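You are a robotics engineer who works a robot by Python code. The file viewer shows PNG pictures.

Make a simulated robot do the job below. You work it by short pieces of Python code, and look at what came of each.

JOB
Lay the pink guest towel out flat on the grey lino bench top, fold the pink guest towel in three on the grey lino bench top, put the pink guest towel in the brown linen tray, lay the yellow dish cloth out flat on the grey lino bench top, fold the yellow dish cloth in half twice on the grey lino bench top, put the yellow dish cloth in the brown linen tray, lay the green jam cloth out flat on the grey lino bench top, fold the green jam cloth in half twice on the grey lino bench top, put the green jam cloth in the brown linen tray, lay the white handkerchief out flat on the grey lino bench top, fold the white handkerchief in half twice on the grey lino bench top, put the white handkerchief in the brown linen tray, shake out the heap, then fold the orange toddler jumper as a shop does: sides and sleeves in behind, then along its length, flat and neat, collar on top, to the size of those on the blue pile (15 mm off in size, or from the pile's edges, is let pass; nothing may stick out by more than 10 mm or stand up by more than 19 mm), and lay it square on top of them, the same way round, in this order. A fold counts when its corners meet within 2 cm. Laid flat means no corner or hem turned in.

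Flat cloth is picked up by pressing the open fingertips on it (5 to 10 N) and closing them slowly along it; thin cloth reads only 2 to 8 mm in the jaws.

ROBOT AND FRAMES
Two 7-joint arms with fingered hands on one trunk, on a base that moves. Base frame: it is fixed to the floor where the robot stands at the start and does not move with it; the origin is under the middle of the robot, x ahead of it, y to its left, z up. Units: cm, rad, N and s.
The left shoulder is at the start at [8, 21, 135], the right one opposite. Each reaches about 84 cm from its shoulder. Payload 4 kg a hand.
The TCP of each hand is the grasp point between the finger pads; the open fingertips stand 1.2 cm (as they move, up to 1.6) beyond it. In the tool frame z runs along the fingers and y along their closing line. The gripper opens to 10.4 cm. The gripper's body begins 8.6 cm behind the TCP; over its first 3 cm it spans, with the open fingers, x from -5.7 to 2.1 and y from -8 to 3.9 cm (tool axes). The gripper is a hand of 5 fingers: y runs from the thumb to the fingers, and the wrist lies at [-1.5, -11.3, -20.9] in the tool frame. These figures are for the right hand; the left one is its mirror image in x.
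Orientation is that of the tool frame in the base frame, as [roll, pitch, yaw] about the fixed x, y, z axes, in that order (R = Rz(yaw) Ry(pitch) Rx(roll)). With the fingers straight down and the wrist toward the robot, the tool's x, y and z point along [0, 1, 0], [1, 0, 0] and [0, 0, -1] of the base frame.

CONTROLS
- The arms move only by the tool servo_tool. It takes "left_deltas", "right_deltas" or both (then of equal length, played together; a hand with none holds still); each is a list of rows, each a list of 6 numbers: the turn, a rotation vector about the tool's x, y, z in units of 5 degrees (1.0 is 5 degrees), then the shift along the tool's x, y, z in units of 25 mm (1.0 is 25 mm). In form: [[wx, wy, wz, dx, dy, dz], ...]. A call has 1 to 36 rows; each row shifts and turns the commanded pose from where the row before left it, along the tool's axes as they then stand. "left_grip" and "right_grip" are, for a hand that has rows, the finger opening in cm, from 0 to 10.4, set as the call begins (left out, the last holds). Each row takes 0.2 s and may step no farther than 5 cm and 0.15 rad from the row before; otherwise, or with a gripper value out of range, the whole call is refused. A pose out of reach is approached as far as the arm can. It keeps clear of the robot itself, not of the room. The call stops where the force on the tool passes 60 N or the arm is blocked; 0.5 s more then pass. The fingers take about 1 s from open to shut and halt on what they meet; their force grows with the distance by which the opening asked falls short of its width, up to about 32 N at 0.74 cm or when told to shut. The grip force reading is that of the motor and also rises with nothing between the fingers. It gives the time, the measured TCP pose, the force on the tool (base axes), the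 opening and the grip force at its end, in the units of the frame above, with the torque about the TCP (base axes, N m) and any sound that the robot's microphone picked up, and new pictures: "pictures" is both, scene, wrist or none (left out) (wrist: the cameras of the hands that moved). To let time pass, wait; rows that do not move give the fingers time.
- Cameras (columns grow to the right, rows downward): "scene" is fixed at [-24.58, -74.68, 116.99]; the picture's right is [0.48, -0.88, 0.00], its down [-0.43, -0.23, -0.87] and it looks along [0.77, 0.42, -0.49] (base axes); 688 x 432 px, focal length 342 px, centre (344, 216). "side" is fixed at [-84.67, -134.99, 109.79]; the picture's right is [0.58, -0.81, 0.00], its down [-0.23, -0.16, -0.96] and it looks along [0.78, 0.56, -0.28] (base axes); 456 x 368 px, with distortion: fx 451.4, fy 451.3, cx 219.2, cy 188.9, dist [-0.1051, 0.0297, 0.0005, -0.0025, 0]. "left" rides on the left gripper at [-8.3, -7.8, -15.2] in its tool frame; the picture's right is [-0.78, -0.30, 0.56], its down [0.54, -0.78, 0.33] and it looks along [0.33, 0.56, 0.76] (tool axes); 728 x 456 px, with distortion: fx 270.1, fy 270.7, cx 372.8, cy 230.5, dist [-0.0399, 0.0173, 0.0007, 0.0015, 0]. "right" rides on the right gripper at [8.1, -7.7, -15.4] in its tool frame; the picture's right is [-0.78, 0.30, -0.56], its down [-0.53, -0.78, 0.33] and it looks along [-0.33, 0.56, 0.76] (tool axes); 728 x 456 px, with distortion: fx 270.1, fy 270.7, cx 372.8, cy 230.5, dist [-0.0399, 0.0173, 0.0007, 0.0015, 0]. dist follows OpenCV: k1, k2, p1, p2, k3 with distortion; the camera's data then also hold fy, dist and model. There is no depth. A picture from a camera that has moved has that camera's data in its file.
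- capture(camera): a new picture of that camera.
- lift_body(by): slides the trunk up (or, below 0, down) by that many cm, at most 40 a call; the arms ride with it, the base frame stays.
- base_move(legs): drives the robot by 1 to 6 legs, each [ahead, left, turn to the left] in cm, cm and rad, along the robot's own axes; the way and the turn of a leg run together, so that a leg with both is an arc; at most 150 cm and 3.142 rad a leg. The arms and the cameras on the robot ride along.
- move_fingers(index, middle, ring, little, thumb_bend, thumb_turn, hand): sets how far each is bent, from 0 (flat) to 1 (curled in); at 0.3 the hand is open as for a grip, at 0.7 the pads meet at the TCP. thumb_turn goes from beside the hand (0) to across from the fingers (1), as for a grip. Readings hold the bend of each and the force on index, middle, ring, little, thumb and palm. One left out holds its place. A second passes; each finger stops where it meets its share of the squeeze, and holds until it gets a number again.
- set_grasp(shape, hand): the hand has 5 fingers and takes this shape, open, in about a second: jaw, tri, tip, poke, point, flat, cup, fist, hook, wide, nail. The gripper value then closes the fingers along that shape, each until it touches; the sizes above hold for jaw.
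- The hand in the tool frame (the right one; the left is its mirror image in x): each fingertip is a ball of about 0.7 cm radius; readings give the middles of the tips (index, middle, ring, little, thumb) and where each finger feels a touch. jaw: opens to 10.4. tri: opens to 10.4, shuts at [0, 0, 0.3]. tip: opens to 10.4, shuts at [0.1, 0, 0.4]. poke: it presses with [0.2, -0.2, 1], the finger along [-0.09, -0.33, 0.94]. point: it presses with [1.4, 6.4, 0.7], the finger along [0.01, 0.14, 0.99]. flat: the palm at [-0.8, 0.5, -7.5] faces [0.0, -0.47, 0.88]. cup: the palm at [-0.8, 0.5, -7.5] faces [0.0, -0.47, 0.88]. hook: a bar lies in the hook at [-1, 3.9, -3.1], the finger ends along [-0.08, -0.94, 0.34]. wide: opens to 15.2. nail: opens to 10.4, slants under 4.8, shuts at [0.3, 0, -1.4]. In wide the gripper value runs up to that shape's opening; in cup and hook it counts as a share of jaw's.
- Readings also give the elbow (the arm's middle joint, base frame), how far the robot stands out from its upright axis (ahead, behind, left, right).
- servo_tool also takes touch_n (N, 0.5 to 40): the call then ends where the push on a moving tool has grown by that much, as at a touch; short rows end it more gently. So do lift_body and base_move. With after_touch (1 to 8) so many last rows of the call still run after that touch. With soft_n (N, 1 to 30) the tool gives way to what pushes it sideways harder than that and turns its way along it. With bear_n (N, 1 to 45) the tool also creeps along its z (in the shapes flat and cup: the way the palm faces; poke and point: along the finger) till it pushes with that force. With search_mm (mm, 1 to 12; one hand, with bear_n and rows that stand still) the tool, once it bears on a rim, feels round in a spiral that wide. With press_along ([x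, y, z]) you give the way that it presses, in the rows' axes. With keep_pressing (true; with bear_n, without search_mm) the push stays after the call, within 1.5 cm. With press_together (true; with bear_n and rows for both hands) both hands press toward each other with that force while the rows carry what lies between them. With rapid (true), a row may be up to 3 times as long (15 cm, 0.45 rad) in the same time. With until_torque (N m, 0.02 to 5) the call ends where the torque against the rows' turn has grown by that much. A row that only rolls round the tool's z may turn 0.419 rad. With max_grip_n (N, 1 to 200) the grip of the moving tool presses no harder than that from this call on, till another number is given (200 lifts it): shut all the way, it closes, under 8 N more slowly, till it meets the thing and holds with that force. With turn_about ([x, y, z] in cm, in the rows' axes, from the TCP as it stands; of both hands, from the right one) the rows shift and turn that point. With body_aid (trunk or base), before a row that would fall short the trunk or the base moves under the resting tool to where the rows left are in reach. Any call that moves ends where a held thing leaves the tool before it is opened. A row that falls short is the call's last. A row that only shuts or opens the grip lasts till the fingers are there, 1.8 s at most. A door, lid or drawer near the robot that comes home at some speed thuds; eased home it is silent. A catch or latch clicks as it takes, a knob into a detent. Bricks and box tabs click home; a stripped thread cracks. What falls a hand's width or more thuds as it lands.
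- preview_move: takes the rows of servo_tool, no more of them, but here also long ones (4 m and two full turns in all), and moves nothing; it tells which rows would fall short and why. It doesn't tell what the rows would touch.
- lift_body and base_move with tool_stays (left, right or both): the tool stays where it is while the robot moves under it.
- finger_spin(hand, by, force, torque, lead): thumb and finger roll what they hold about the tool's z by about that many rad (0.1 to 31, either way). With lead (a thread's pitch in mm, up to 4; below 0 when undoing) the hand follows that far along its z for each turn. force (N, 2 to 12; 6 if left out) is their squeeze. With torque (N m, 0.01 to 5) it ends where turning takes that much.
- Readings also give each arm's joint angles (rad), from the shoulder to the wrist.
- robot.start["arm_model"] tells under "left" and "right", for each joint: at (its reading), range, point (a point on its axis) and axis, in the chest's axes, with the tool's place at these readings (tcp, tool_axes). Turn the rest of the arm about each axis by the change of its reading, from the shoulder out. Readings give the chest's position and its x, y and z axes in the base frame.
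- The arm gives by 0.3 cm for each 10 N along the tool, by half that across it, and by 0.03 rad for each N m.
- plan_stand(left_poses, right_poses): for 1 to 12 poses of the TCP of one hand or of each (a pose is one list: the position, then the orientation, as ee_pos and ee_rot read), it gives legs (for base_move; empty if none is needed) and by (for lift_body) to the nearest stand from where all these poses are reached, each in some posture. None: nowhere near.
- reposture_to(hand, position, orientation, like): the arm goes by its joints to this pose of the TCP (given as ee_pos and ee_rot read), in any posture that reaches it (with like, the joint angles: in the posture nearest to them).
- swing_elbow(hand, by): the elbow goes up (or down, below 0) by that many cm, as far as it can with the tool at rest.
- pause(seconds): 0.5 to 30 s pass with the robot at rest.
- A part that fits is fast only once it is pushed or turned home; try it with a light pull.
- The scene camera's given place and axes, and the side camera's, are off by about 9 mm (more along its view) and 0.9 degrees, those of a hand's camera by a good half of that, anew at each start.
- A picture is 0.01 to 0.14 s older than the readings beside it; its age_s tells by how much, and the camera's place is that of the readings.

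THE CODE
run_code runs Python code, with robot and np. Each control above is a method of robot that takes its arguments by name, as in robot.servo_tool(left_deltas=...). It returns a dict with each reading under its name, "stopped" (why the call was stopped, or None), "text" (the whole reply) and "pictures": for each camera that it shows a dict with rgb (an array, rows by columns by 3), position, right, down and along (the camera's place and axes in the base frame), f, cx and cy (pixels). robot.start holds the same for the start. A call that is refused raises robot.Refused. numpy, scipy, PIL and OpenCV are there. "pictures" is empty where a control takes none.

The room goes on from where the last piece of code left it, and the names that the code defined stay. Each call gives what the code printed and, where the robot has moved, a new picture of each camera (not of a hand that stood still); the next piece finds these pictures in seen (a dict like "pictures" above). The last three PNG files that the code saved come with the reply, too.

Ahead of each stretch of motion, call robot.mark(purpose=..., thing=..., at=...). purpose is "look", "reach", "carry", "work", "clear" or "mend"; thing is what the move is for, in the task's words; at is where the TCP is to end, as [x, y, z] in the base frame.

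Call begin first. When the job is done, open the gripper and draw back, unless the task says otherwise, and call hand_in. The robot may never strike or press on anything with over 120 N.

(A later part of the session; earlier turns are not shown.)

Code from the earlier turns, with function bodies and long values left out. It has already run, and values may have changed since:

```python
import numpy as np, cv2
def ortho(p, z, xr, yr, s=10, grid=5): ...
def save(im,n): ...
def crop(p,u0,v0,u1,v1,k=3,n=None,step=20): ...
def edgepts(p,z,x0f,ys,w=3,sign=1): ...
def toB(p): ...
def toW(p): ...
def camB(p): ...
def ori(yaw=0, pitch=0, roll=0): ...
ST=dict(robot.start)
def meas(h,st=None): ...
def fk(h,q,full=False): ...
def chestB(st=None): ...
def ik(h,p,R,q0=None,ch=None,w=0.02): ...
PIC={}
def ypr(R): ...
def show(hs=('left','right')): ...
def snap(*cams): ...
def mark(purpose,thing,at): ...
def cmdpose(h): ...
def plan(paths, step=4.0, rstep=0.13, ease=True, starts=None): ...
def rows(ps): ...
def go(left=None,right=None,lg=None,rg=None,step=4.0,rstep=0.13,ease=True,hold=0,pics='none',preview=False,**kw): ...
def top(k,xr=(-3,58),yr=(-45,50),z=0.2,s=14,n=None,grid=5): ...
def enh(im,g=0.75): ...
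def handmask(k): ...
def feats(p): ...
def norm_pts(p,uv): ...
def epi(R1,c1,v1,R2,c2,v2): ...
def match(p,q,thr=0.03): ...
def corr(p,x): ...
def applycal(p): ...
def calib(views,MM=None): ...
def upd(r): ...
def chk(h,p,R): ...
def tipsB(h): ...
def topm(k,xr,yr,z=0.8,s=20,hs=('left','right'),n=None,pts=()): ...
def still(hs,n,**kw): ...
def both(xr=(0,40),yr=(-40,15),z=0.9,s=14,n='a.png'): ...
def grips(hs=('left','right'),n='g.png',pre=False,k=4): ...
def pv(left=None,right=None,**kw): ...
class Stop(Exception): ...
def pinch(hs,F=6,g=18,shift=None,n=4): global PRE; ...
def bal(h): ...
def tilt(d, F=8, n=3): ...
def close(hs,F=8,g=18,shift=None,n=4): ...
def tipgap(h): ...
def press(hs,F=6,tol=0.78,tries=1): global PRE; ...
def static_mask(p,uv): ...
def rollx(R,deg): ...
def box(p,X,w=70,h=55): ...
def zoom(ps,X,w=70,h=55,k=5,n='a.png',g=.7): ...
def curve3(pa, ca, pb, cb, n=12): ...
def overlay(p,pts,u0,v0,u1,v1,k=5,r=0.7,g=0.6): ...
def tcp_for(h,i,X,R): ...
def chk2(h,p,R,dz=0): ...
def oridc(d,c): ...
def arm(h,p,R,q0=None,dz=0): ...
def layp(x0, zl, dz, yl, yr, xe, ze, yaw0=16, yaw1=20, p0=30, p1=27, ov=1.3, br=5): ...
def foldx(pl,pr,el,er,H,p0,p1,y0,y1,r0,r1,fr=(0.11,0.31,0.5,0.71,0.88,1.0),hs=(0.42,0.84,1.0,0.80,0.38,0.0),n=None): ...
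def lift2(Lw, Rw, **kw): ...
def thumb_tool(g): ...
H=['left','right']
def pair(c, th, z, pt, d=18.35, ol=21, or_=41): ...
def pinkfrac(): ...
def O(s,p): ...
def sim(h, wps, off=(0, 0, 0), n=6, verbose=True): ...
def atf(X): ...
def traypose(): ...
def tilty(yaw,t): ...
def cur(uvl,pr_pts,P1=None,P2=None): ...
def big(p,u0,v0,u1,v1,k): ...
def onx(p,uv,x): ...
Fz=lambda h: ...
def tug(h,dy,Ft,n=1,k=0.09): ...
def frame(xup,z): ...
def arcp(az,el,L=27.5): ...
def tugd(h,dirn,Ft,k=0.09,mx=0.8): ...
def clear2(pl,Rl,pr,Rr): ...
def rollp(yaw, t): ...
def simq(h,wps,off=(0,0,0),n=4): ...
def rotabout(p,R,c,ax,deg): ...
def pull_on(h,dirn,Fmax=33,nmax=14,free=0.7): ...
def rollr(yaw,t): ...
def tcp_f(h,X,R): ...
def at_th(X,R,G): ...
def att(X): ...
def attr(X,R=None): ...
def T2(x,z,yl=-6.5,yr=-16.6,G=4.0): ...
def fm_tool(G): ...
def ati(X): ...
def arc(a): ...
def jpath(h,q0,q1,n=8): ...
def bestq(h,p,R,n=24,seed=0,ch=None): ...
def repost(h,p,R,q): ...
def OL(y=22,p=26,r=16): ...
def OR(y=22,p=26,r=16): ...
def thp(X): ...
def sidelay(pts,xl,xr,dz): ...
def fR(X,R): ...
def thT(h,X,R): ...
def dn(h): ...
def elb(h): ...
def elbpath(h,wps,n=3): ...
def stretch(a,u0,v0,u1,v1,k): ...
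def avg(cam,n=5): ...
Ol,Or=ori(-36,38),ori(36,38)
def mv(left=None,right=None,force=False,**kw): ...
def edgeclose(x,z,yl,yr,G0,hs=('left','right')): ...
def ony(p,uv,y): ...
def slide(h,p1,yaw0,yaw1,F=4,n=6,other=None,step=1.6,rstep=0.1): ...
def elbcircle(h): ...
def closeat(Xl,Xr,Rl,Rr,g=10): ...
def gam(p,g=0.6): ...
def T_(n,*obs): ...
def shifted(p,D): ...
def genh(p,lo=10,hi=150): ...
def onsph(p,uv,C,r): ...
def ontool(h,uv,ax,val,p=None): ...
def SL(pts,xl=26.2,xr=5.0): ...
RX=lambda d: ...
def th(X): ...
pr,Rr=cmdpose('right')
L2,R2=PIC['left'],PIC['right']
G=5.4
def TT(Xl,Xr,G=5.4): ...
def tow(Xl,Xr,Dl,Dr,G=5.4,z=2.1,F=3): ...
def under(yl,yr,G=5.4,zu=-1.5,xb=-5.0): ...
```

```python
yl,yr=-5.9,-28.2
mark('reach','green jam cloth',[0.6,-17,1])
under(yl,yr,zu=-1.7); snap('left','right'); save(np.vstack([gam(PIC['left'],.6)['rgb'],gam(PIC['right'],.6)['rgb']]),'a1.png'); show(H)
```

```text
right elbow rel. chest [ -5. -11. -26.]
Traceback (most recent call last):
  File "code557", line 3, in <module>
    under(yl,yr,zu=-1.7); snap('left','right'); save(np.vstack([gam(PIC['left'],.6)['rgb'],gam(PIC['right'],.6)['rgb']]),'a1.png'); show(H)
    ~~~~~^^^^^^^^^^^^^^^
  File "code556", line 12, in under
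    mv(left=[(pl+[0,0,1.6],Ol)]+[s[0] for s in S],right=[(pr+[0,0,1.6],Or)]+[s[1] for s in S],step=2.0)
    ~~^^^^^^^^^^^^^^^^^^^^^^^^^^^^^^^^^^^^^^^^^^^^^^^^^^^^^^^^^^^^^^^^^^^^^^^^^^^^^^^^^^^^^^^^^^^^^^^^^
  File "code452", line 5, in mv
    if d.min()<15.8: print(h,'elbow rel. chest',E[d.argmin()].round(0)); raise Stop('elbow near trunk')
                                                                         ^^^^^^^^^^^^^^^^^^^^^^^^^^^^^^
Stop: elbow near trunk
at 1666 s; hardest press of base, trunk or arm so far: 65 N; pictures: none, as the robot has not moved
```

```python
pl,pr=cmdpose('left')[0],cmdpose('right')[0]
mv(left=[(pl+[0,0,1.8],Ol)],right=[(pr+[0,0,1.8],Or)],step=2)
print(elbcircle('right')); print(ST['right_joint angles']); print(elbcircle('left'))
S=[T2(-3.5,4.0,yl,yr,G),T2(-5.7,1.5,yl,yr,G),T2(-4.8,-1.7,yl,yr,G),T2(-1.3,-1.7,yl,yr,G)]
for off in [(0,0,0),(-5,0,0),(-8,0,0),(0,6,0),(0,-6,0),(0,0,6)]: print(off,simq('right',[s[1] for s in S[:3]],off)[2]-chestB()[0].round(0)-off,simq('left',[s[0] for s in S[:3]],off)[2]-chestB()[0].round(0)-off)
```

```text
[(-40, [0.9, -32.1, -27.1]), (-30, [-0.1, -28.2, -28.0]), (-20, [-0.6, -24.2, -28.6]), (-10, [-0.5, -20.1, -28.8]), (0, [0.1, -16.1, -28.6]), (10, [1.4, -12.2, -28.0]), (20, [3.1, -8.7, -27.0]), (30, [5.4, -5.5, -25.7]), (40, [8.0, -2.9, -24.0])]
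[0.654, -0.251, -0.426, 1.655, 1.244, -0.853, -1.532]
[(-40, [5.0, 5.0, -25.5]), (-30, [2.7, 8.1, -26.9]), (-20, [1.0, 11.7, -27.9]), (-10, [-0.3, 15.6, -28.6]), (0, [-0.9, 19.7, -28.9]), (10, [-1.0, 23.8, -28.8]), (20, [-0.4, 27.8, -28.3]), (30, [0.7, 31.7, -27.4]), (40, [2.3, 35.3, -26.1])]
(0, 0, 0) [ -3. -12. -26.] [ -6.  18. -26.]
(-5, 0, 0) [  0. -15. -28.] [ -1.  19. -28.]
(-8, 0, 0) [  2. -18. -29.] [  1.  19. -29.]
(0, 6, 0) [  0. -13. -27.] [ -6.  19. -26.]
(0, -6, 0) [ -5. -13. -25.] [ -4.  17. -27.]
(0, 0, 6) [ -1. -14. -27.] [ -3.  18. -27.]
at 1667 s; hardest press of base, trunk or arm so far: 65 N; pictures: scene, right, left, side
```

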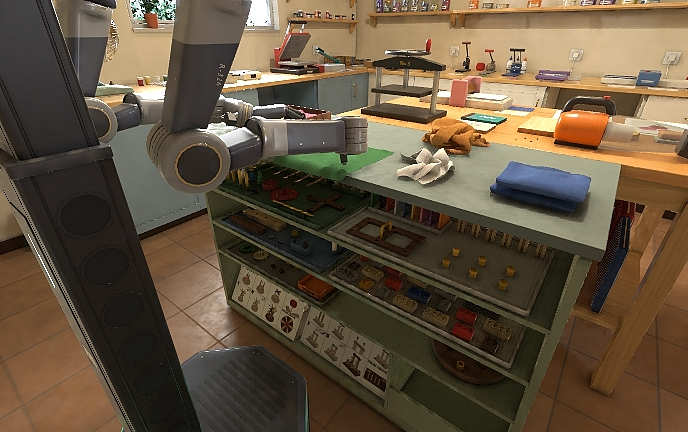

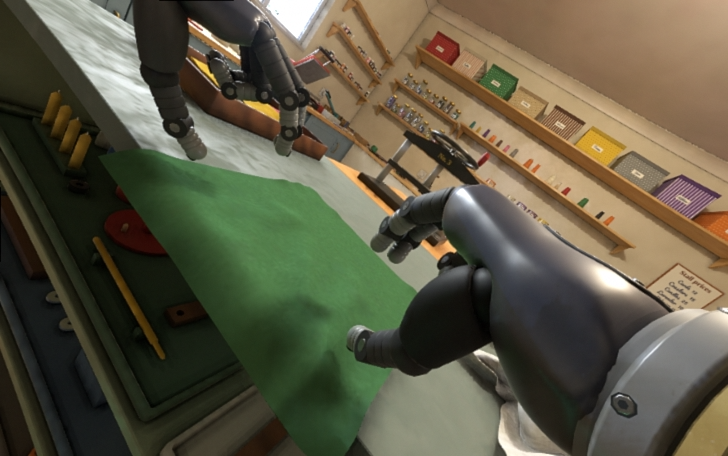

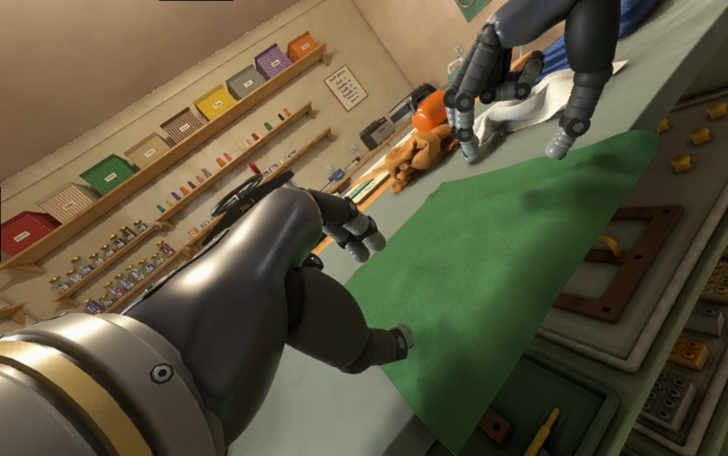

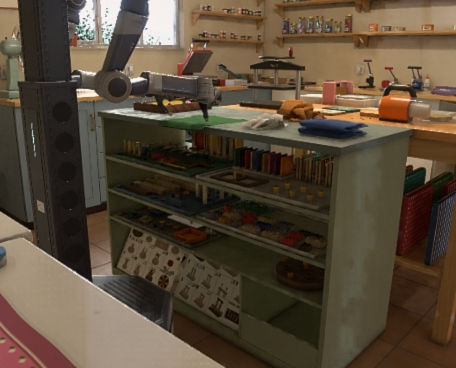

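```python
upd(robot.base_move(legs=[[-7,0,0]])); print(chestB()[0].round(1))
mv(left=[s[0] for s in S[1:]],right=[s[1] for s in S[1:]],step=2.0)
snap('left','right'); save(np.vstack([gam(PIC['left'],.6)['rgb'],gam(PIC['right'],.6)['rgb']]),'a1.png'); show(H)
```

```text
[-48.4 -16.2  46.4]
right elbow rel. chest [ -0. -15. -28.]
Traceback (most recent call last):
  File "code559", line 2, in <module>
    mv(left=[s[0] for s in S[1:]],right=[s[1] for s in S[1:]],step=2.0)
    ~~^^^^^^^^^^^^^^^^^^^^^^^^^^^^^^^^^^^^^^^^^^^^^^^^^^^^^^^^^^^^^^^^^
  File "code452", line 5, in mv
    if d.min()<15.8: print(h,'elbow rel. chest',E[d.argmin()].round(0)); raise Stop('elbow near trunk')
                                                                         ^^^^^^^^^^^^^^^^^^^^^^^^^^^^^^
Stop: elbow near trunk
at 1669 s; hardest press of base, trunk or arm so far: 65 N; pictures: scene, right, left, side
```

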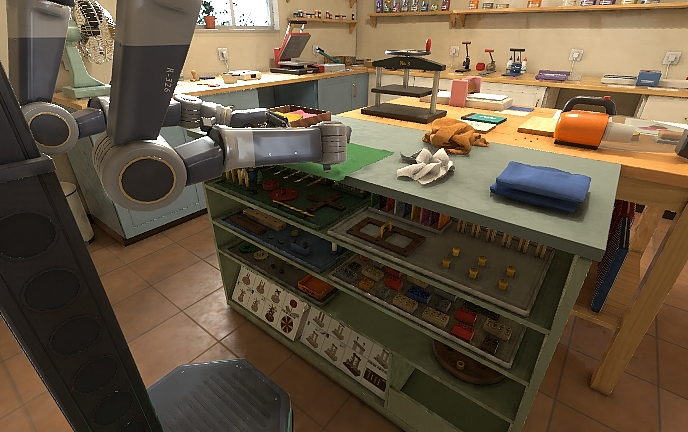

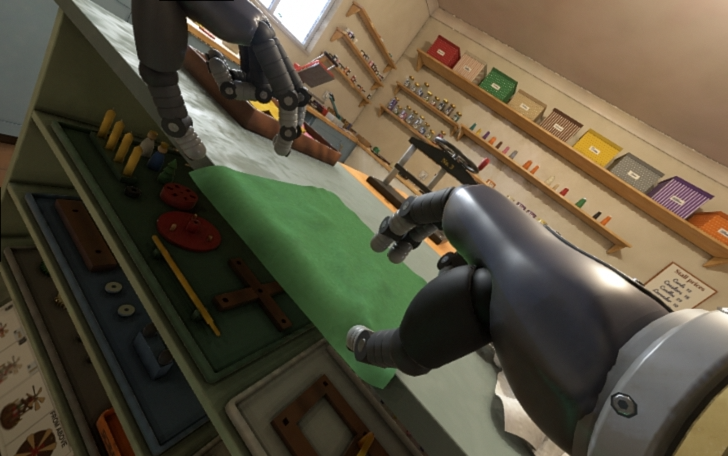

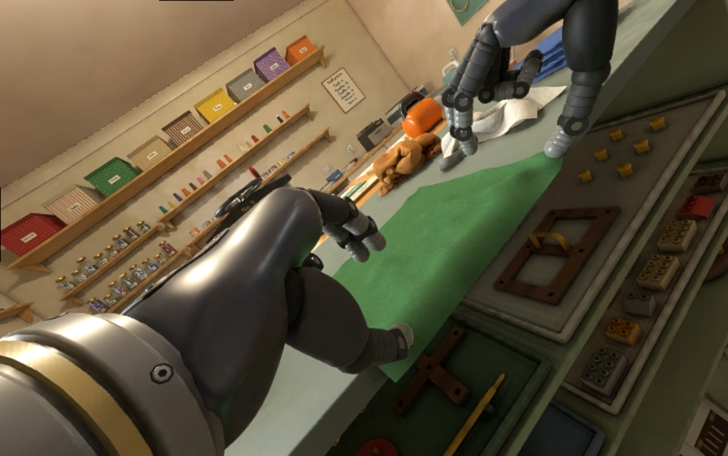

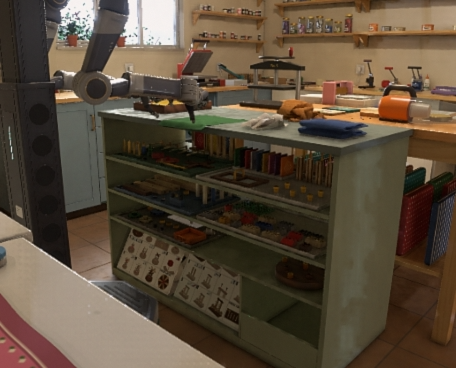

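```python
mv(left=[s[0] for s in S[1:]],right=[s[1] for s in S[1:]],step=2.0,force=True)
snap('left','right'); save(np.vstack([gam(PIC['left'],.6)['rgb'],gam(PIC['right'],.6)['rgb']]),'a1.png'); show(H)
```

```text
left p [ 0.7  -7.43  0.63] ypr [-36.1  37.8   0.1] F [ 0.5 -0.5  0.1] gap 5.49 gf 0.1 ff [0.0, 0.0, 0.0, 0.0, 0.0, 0.1] elb [-45.   4.  17.]
right p [  0.83 -26.67   0.67] ypr [35.8 38.   0.3] F [-0.1 -0.  -0.5] gap 5.44 gf 0.1 ff [0.1, 0.1, 0.0, 0.0, 0.1, 0.0] elb [-45. -35.  16.]
at 1671 s; hardest press of base, trunk or arm so far: 65 N; pictures: scene, right, left, side, a1.png
```

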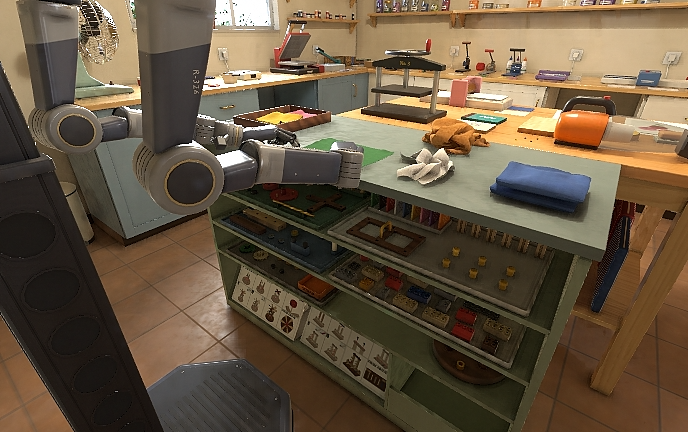

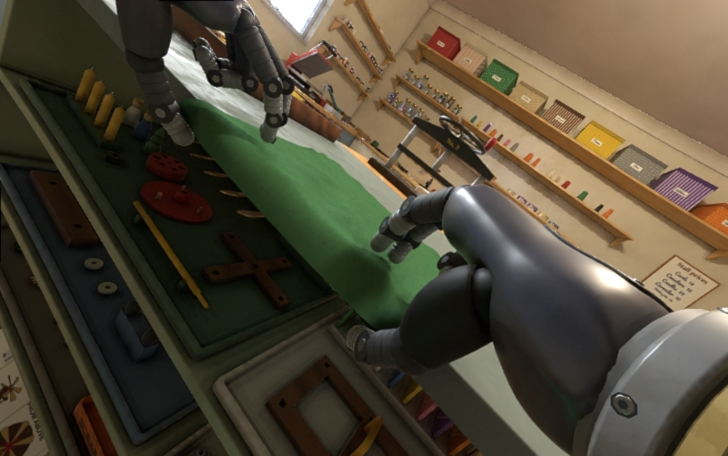

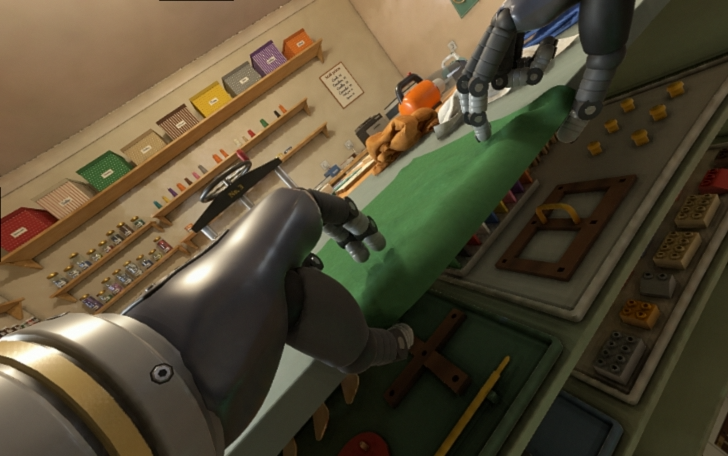

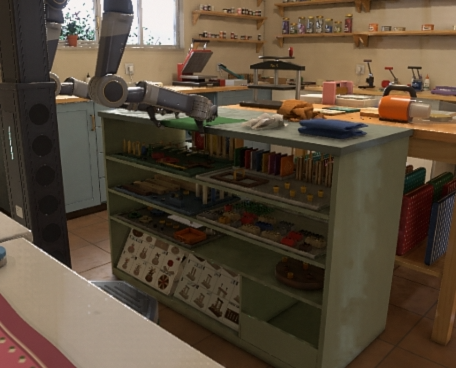

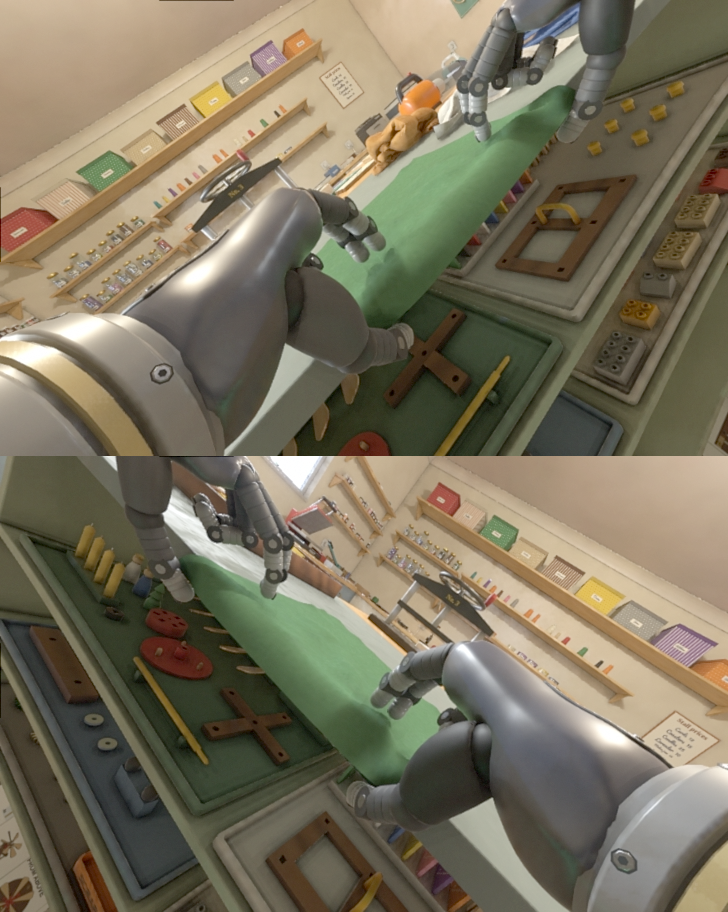

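```python
a,b=T2(-1.25,0.9,yl,yr,G); mv(left=[a],right=[b],step=0.9,force=True,hold=1)
snap('left','right'); L2,R2=PIC['left'],PIC['right']
save(np.vstack([np.hstack([crop(gam(R2,.5),120,60,260,200,6),crop(gam(L2,.5),490,50,630,190,6)]),np.hstack([crop(gam(L2,.5),330,260,470,400,6),crop(gam(R2,.5),290,260,430,400,6)])]),'a1.png')
```

```text
at 1672 s; hardest press of base, trunk or arm so far: 65 N; pictures: scene, right, left, side, a1.png
```

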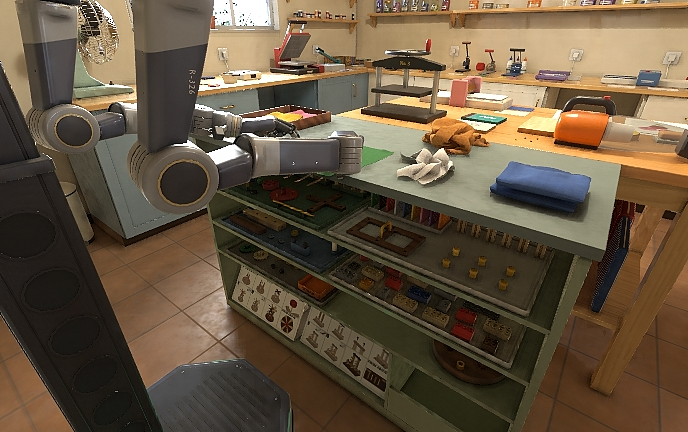

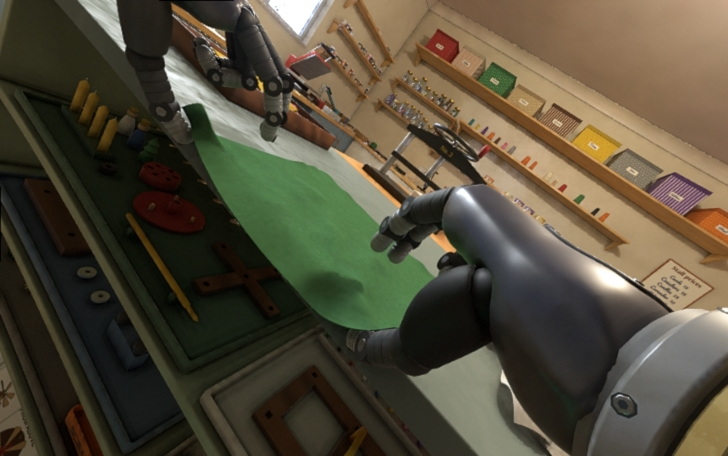

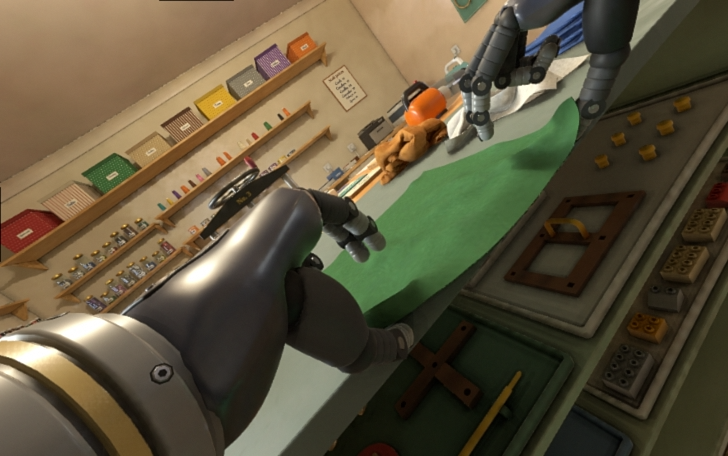

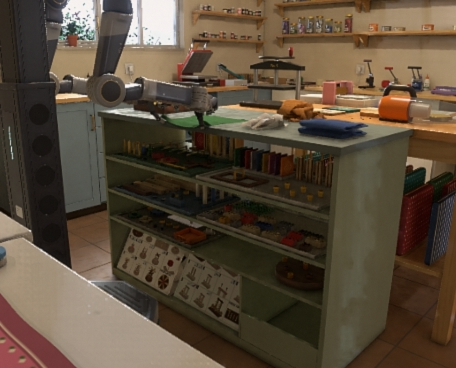

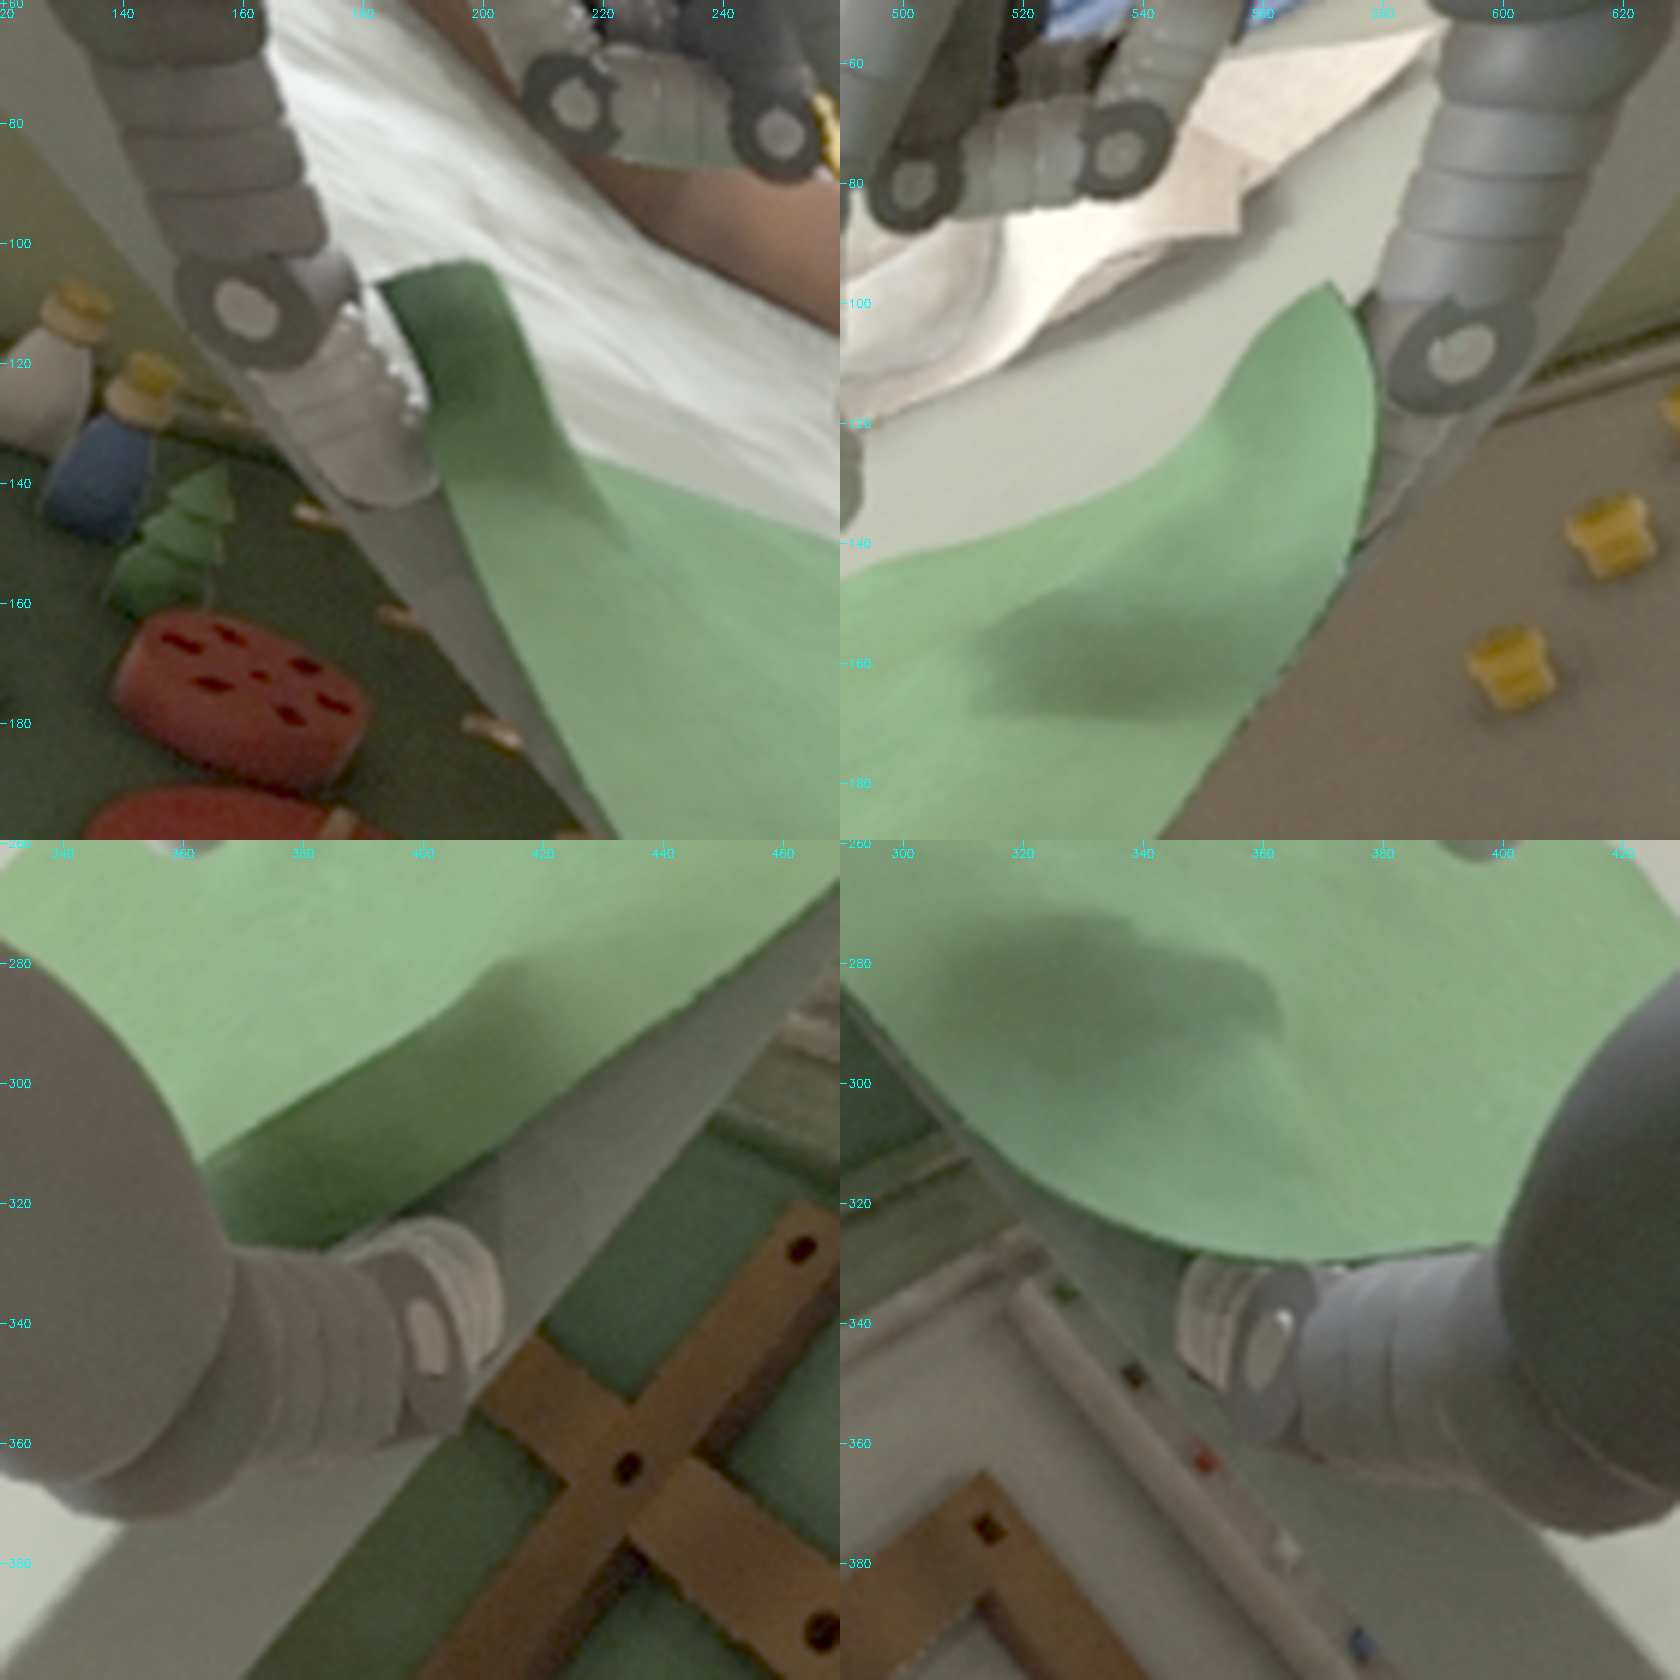

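```python
def tool(h,X): p,R=meas(h); return (np.array(X)-p)@R
C=curve3(L2,[(440,286),(420,302),(400,316),(385,326)],R2,[(222,200),(205,168),(193,140),(191,125),(187,114),(182,107)],4); print(C.round(1)); print(tool('left',C).round(1),ST['left_fingertips'][4])
C=curve3(R2,[(300,297),(320,315),(345,327),(370,330),(396,327)],L2,[(545,190),(565,160),(576,140),(579,115),(576,103),(571,96)],5); print(C.round(1)); print(tool('right',C).round(1),ST['right_fingertips'][4])
for y in (-4.2,-4.6): print([ony(R2,uv,y).round(1).tolist() for uv in [(182,107),(192,103),(201,104),(210,122),(216,135)]])
```

```text
[[-2.5 -9.7  1.6]
 [-2.1 -8.3  1.6]
 [-1.5 -7.   1.7]
 [-1.  -5.6  1.8]]
[[-3.7 -2.1  0.6]
 [-2.4 -2.4  0.3]
 [-1.  -2.7  0.1]
 [ 0.4 -2.9 -0.3]] [0.04, -3.52, 0.3]
[[ -2.8 -24.1   0.4]
 [ -2.8 -25.8   0.6]
 [ -2.6 -27.3   1.2]
 [ -2.5 -28.5   2.3]
 [ -1.9 -29.5   3.2]]
[[ 4.3 -2.8  1.5]
 [ 2.9 -3.4  0.8]
 [ 1.6 -3.6 -0.1]
 [ 0.5 -3.4 -1.3]
 [-0.6 -2.9 -2.1]] [0.12, -3.5, 0.38]
[[-1.3, -4.2, 2.3], [-0.7, -4.2, 3.0], [0.0, -4.2, 3.3], [1.6, -4.2, 2.0], [2.8, -4.2, 0.9]]
[[-1.5, -4.6, 2.5], [-1.0, -4.6, 3.1], [-0.2, -4.6, 3.4], [1.3, -4.6, 2.1], [2.4, -4.6, 1.1]]
at 1672 s; hardest press of base, trunk or arm so far: 65 N; pictures: none, as the robot has not moved
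```

```python
mv(left=[(at_th([-2.4,-5.7,1.2],Ol,G),Ol)],step=0.5,force=True,hold=1)
snap('left','right'); L2,R2=PIC['left'],PIC['right']
save(np.hstack([crop(gam(R2,.5),110,60,250,200,6),crop(gam(L2,.5),330,260,470,400,6)]),'a1.png')
```

```text
at 1673 s; hardest press of base, trunk or arm so far: 65 N; pictures: scene, left, side, a1.png
```

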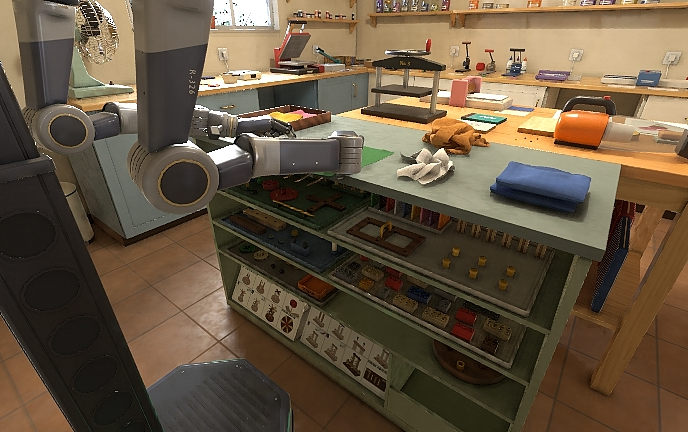

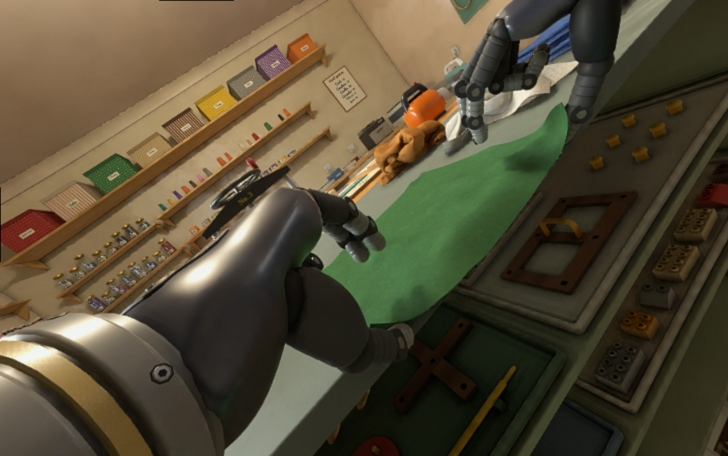

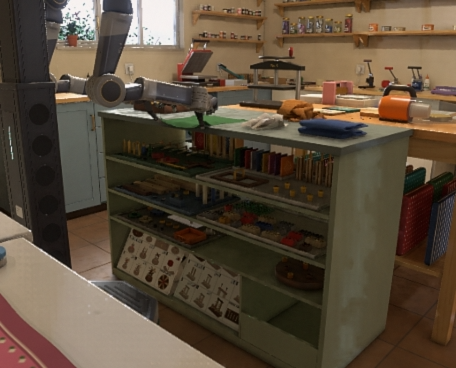

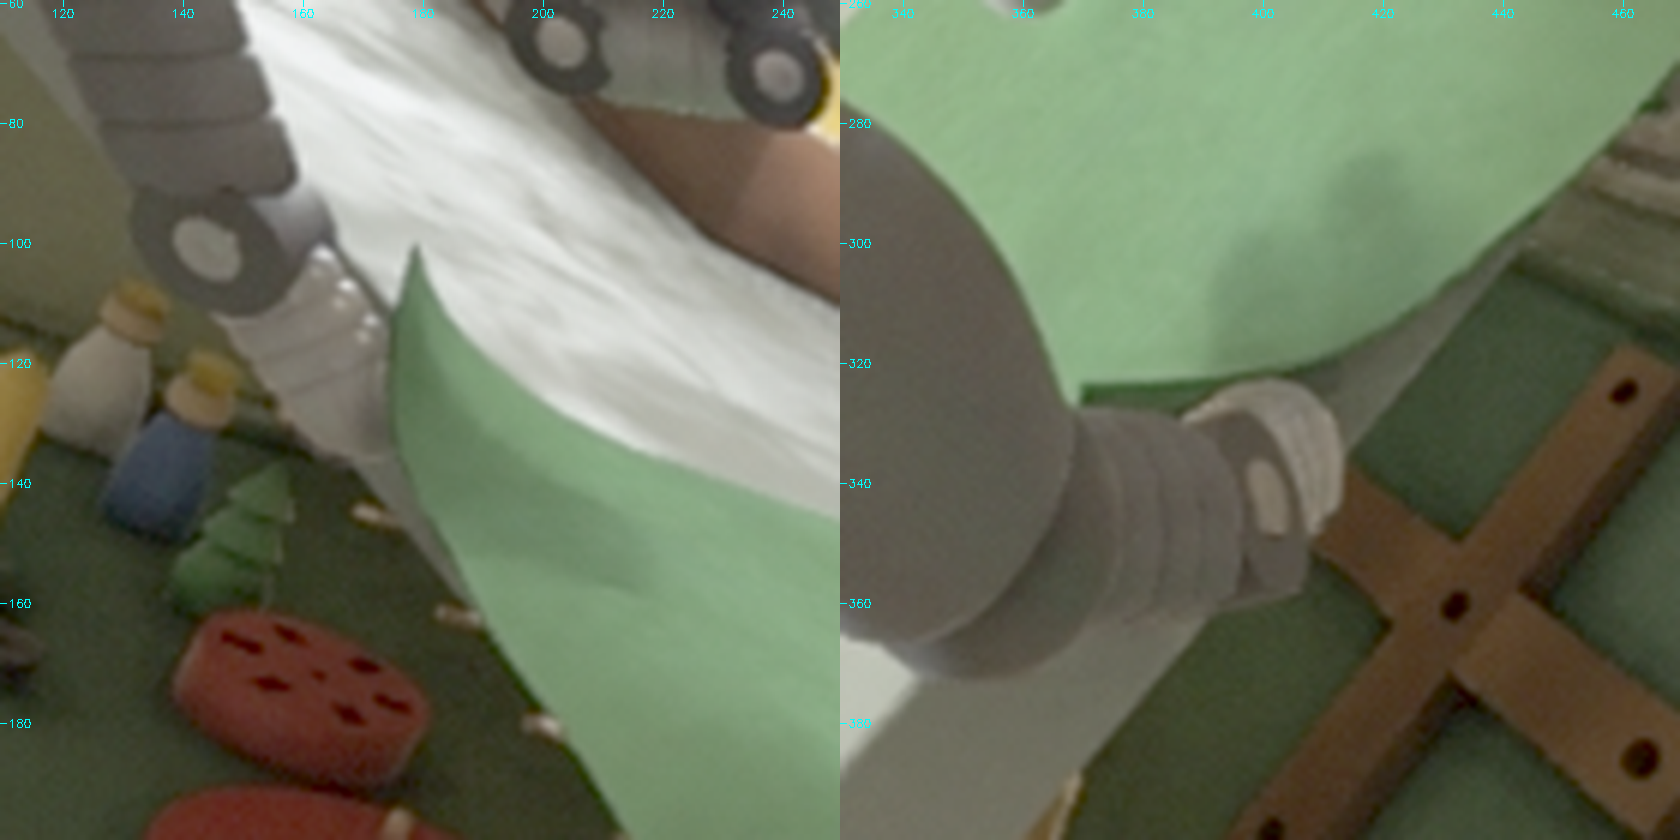

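```python
mv(left=[(at_th([-1.6,-5.8,1.2],Ol,G),Ol)],step=0.5,force=True)
def closeat(Xl,Xr,Rl,Rr,g=10):
    kw={}
    if Xl is not None: kw.update(left=[(np.array(Xl,float)-Rl@np.array([0,-0.7,0.3]),Rl)],lg=0)
    if Xr is not None: kw.update(right=[(np.array(Xr,float)-Rr@np.array([0,-0.7,0.3]),Rr)],rg=0)
    return mv(**kw,step=0.6,max_grip_n=g,hold=6,ease=False,force=True)
closeat([-1.4,-5.8,1.6],[-1.25,-28.2,1.5],Ol,Or)
print(tipgap('left'),tipgap('right')); show(H)
snap('left','right'); L2,R2=PIC['left'],PIC['right']
save(np.hstack([crop(gam(R2,.5),120,60,260,200,6),crop(gam(L2,.5),490,50,630,190,6)]),'a1.png')
```

```text
[1.56, 1.25] [1.16, 1.27]
left p [-1.13 -5.98  2.42] ypr [-36.   37.7   0.1] F [ 0.3  0.  -0.3] gap 0.0 gf 9.9 ff [0.1, 0.0, 0.1, 0.0, 0.0, 0.0] elb [-47.   3.  17.]
right p [ -1.06 -27.8    2.24] ypr [36.2 38.  -0.1] F [0.1 0.4 0.6] gap 0.0 gf 6.0 ff [0.0, 0.0, 0.0, 0.0, 0.0, 0.0] elb [-46. -34.  17.]
at 1678 s; hardest press of base, trunk or arm so far: 65 N; pictures: scene, right, left, side, a1.png
```

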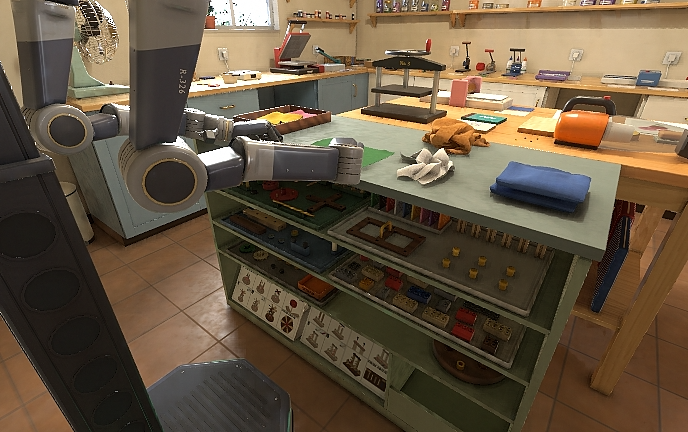

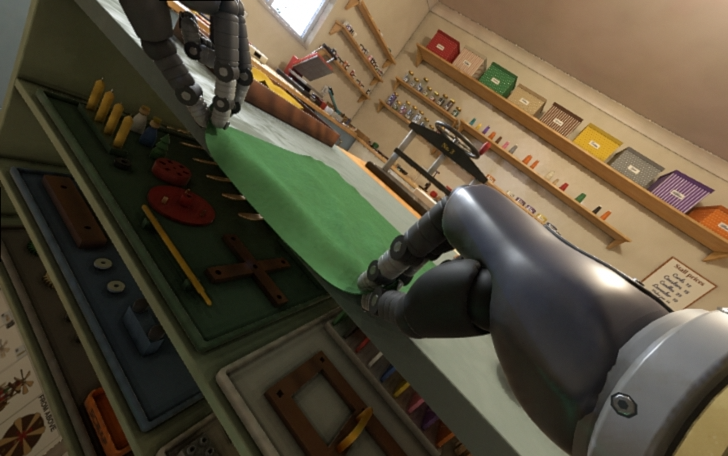

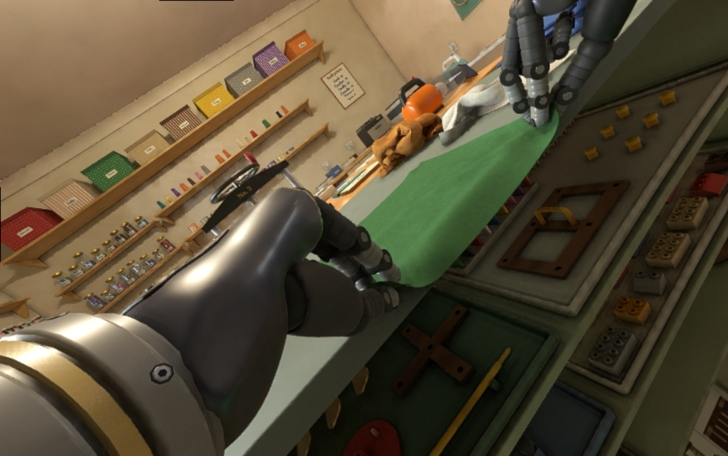

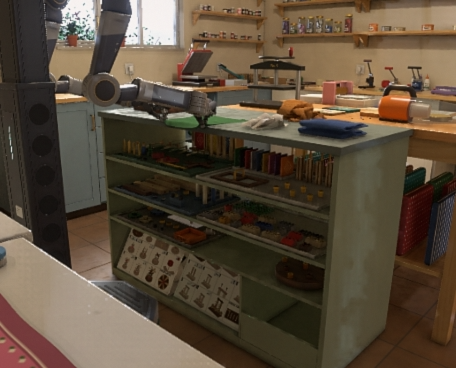

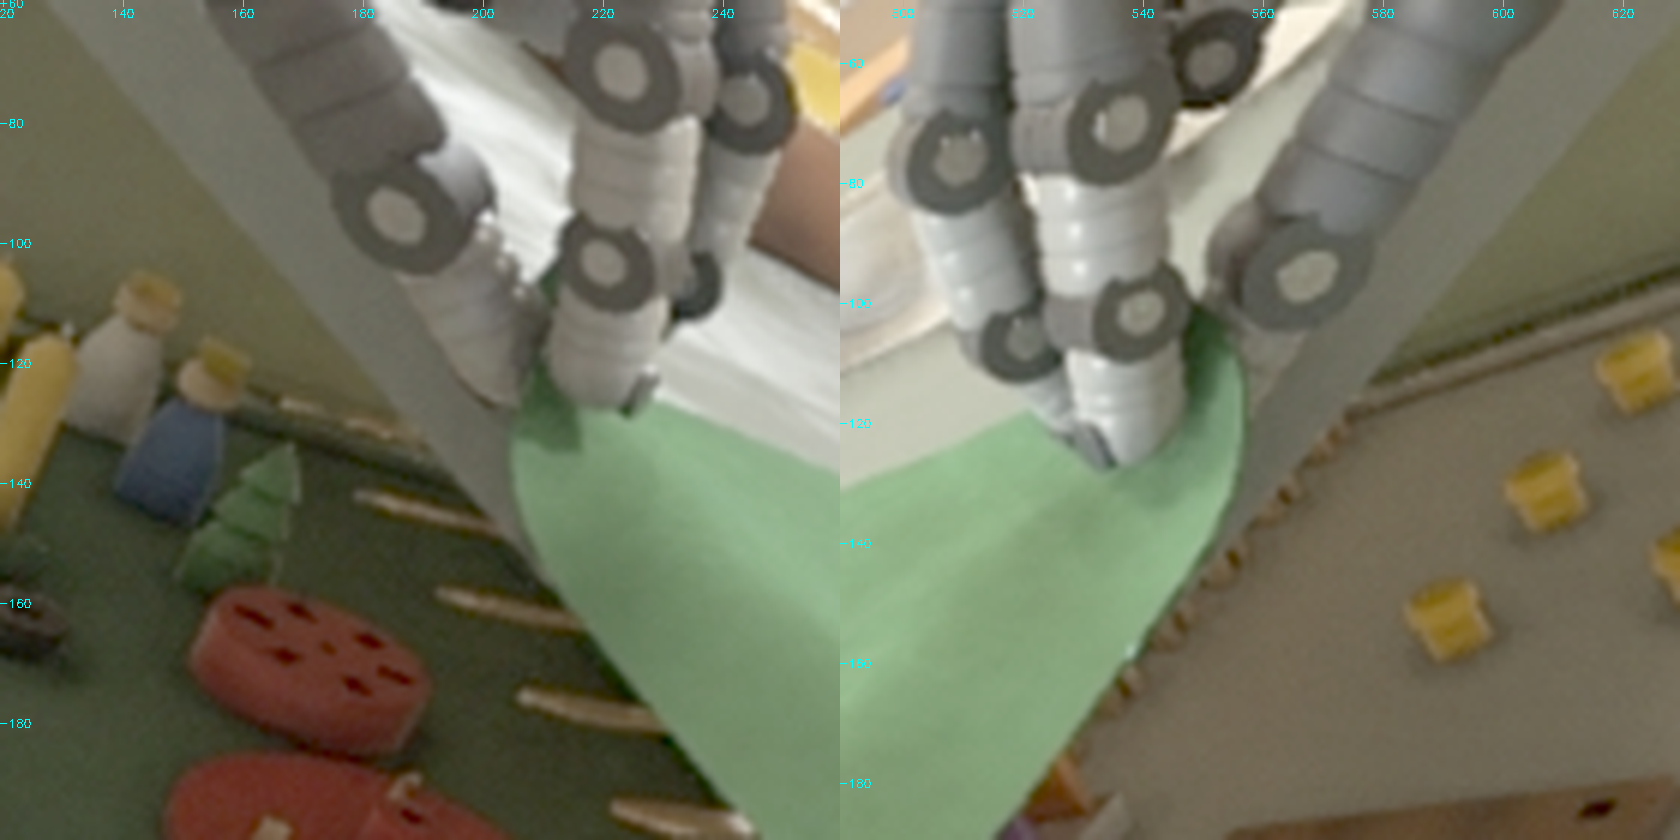

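```python
import time
show(H)
for h in H: print(h, tipgap(h))
for c in ['scene','side','left','right']: avg(c,1)
save(PIC['scene']['rgb'],'a1.png') if False else None
```

```text
left p [-1.13 -5.98  2.42] ypr [-36.   37.7   0.1] F [ 0.3  0.  -0.3] gap 0.0 gf 9.9 ff [0.1, 0.0, 0.1, 0.0, 0.0, 0.0] elb [-47.   3.  17.]
right p [ -1.06 -27.8    2.24] ypr [36.2 38.  -0.1] F [0.1 0.4 0.6] gap 0.0 gf 6.0 ff [0.0, 0.0, 0.0, 0.0, 0.0, 0.0] elb [-46. -34.  17.]
left [1.56, 1.25]
right [1.16, 1.27]
at 1685 s; hardest press of base, trunk or arm so far: 65 N; pictures: none, as the robot has not moved
```

```python
r=still(H,2)
show(H)
for h in H: print(h, tipgap(h))
for c in ['scene','side','left','right']: avg(c,3)
both((-6,30),(-36,2),z=0.75,s=22,n='a1.png')
save(np.hstack([PIC['left']['rgb'],PIC['right']['rgb']]),'b1.png')
```

```text
left p [-1.13 -5.98  2.41] ypr [-36.   37.7   0.1] F [0.3 0.6 0.2] gap 0.0 gf 10.3 ff [0.1, 0.0, 0.0, 0.0, 0.1, 0.0] elb [-47.   3.  17.]
right p [ -1.06 -27.8    2.23] ypr [36.2 38.  -0.1] F [ 0.4  0.3 -0.3] gap 0.0 gf 9.9 ff [0.0, 0.1, 0.0, 0.1, 0.0, 0.1] elb [-46. -34.  17.]
left [1.37, 1.09]
right [0.77, 0.98]
at 1696 s; hardest press of base, trunk or arm so far: 65 N; pictures: scene, side, a1.png, b1.png
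```

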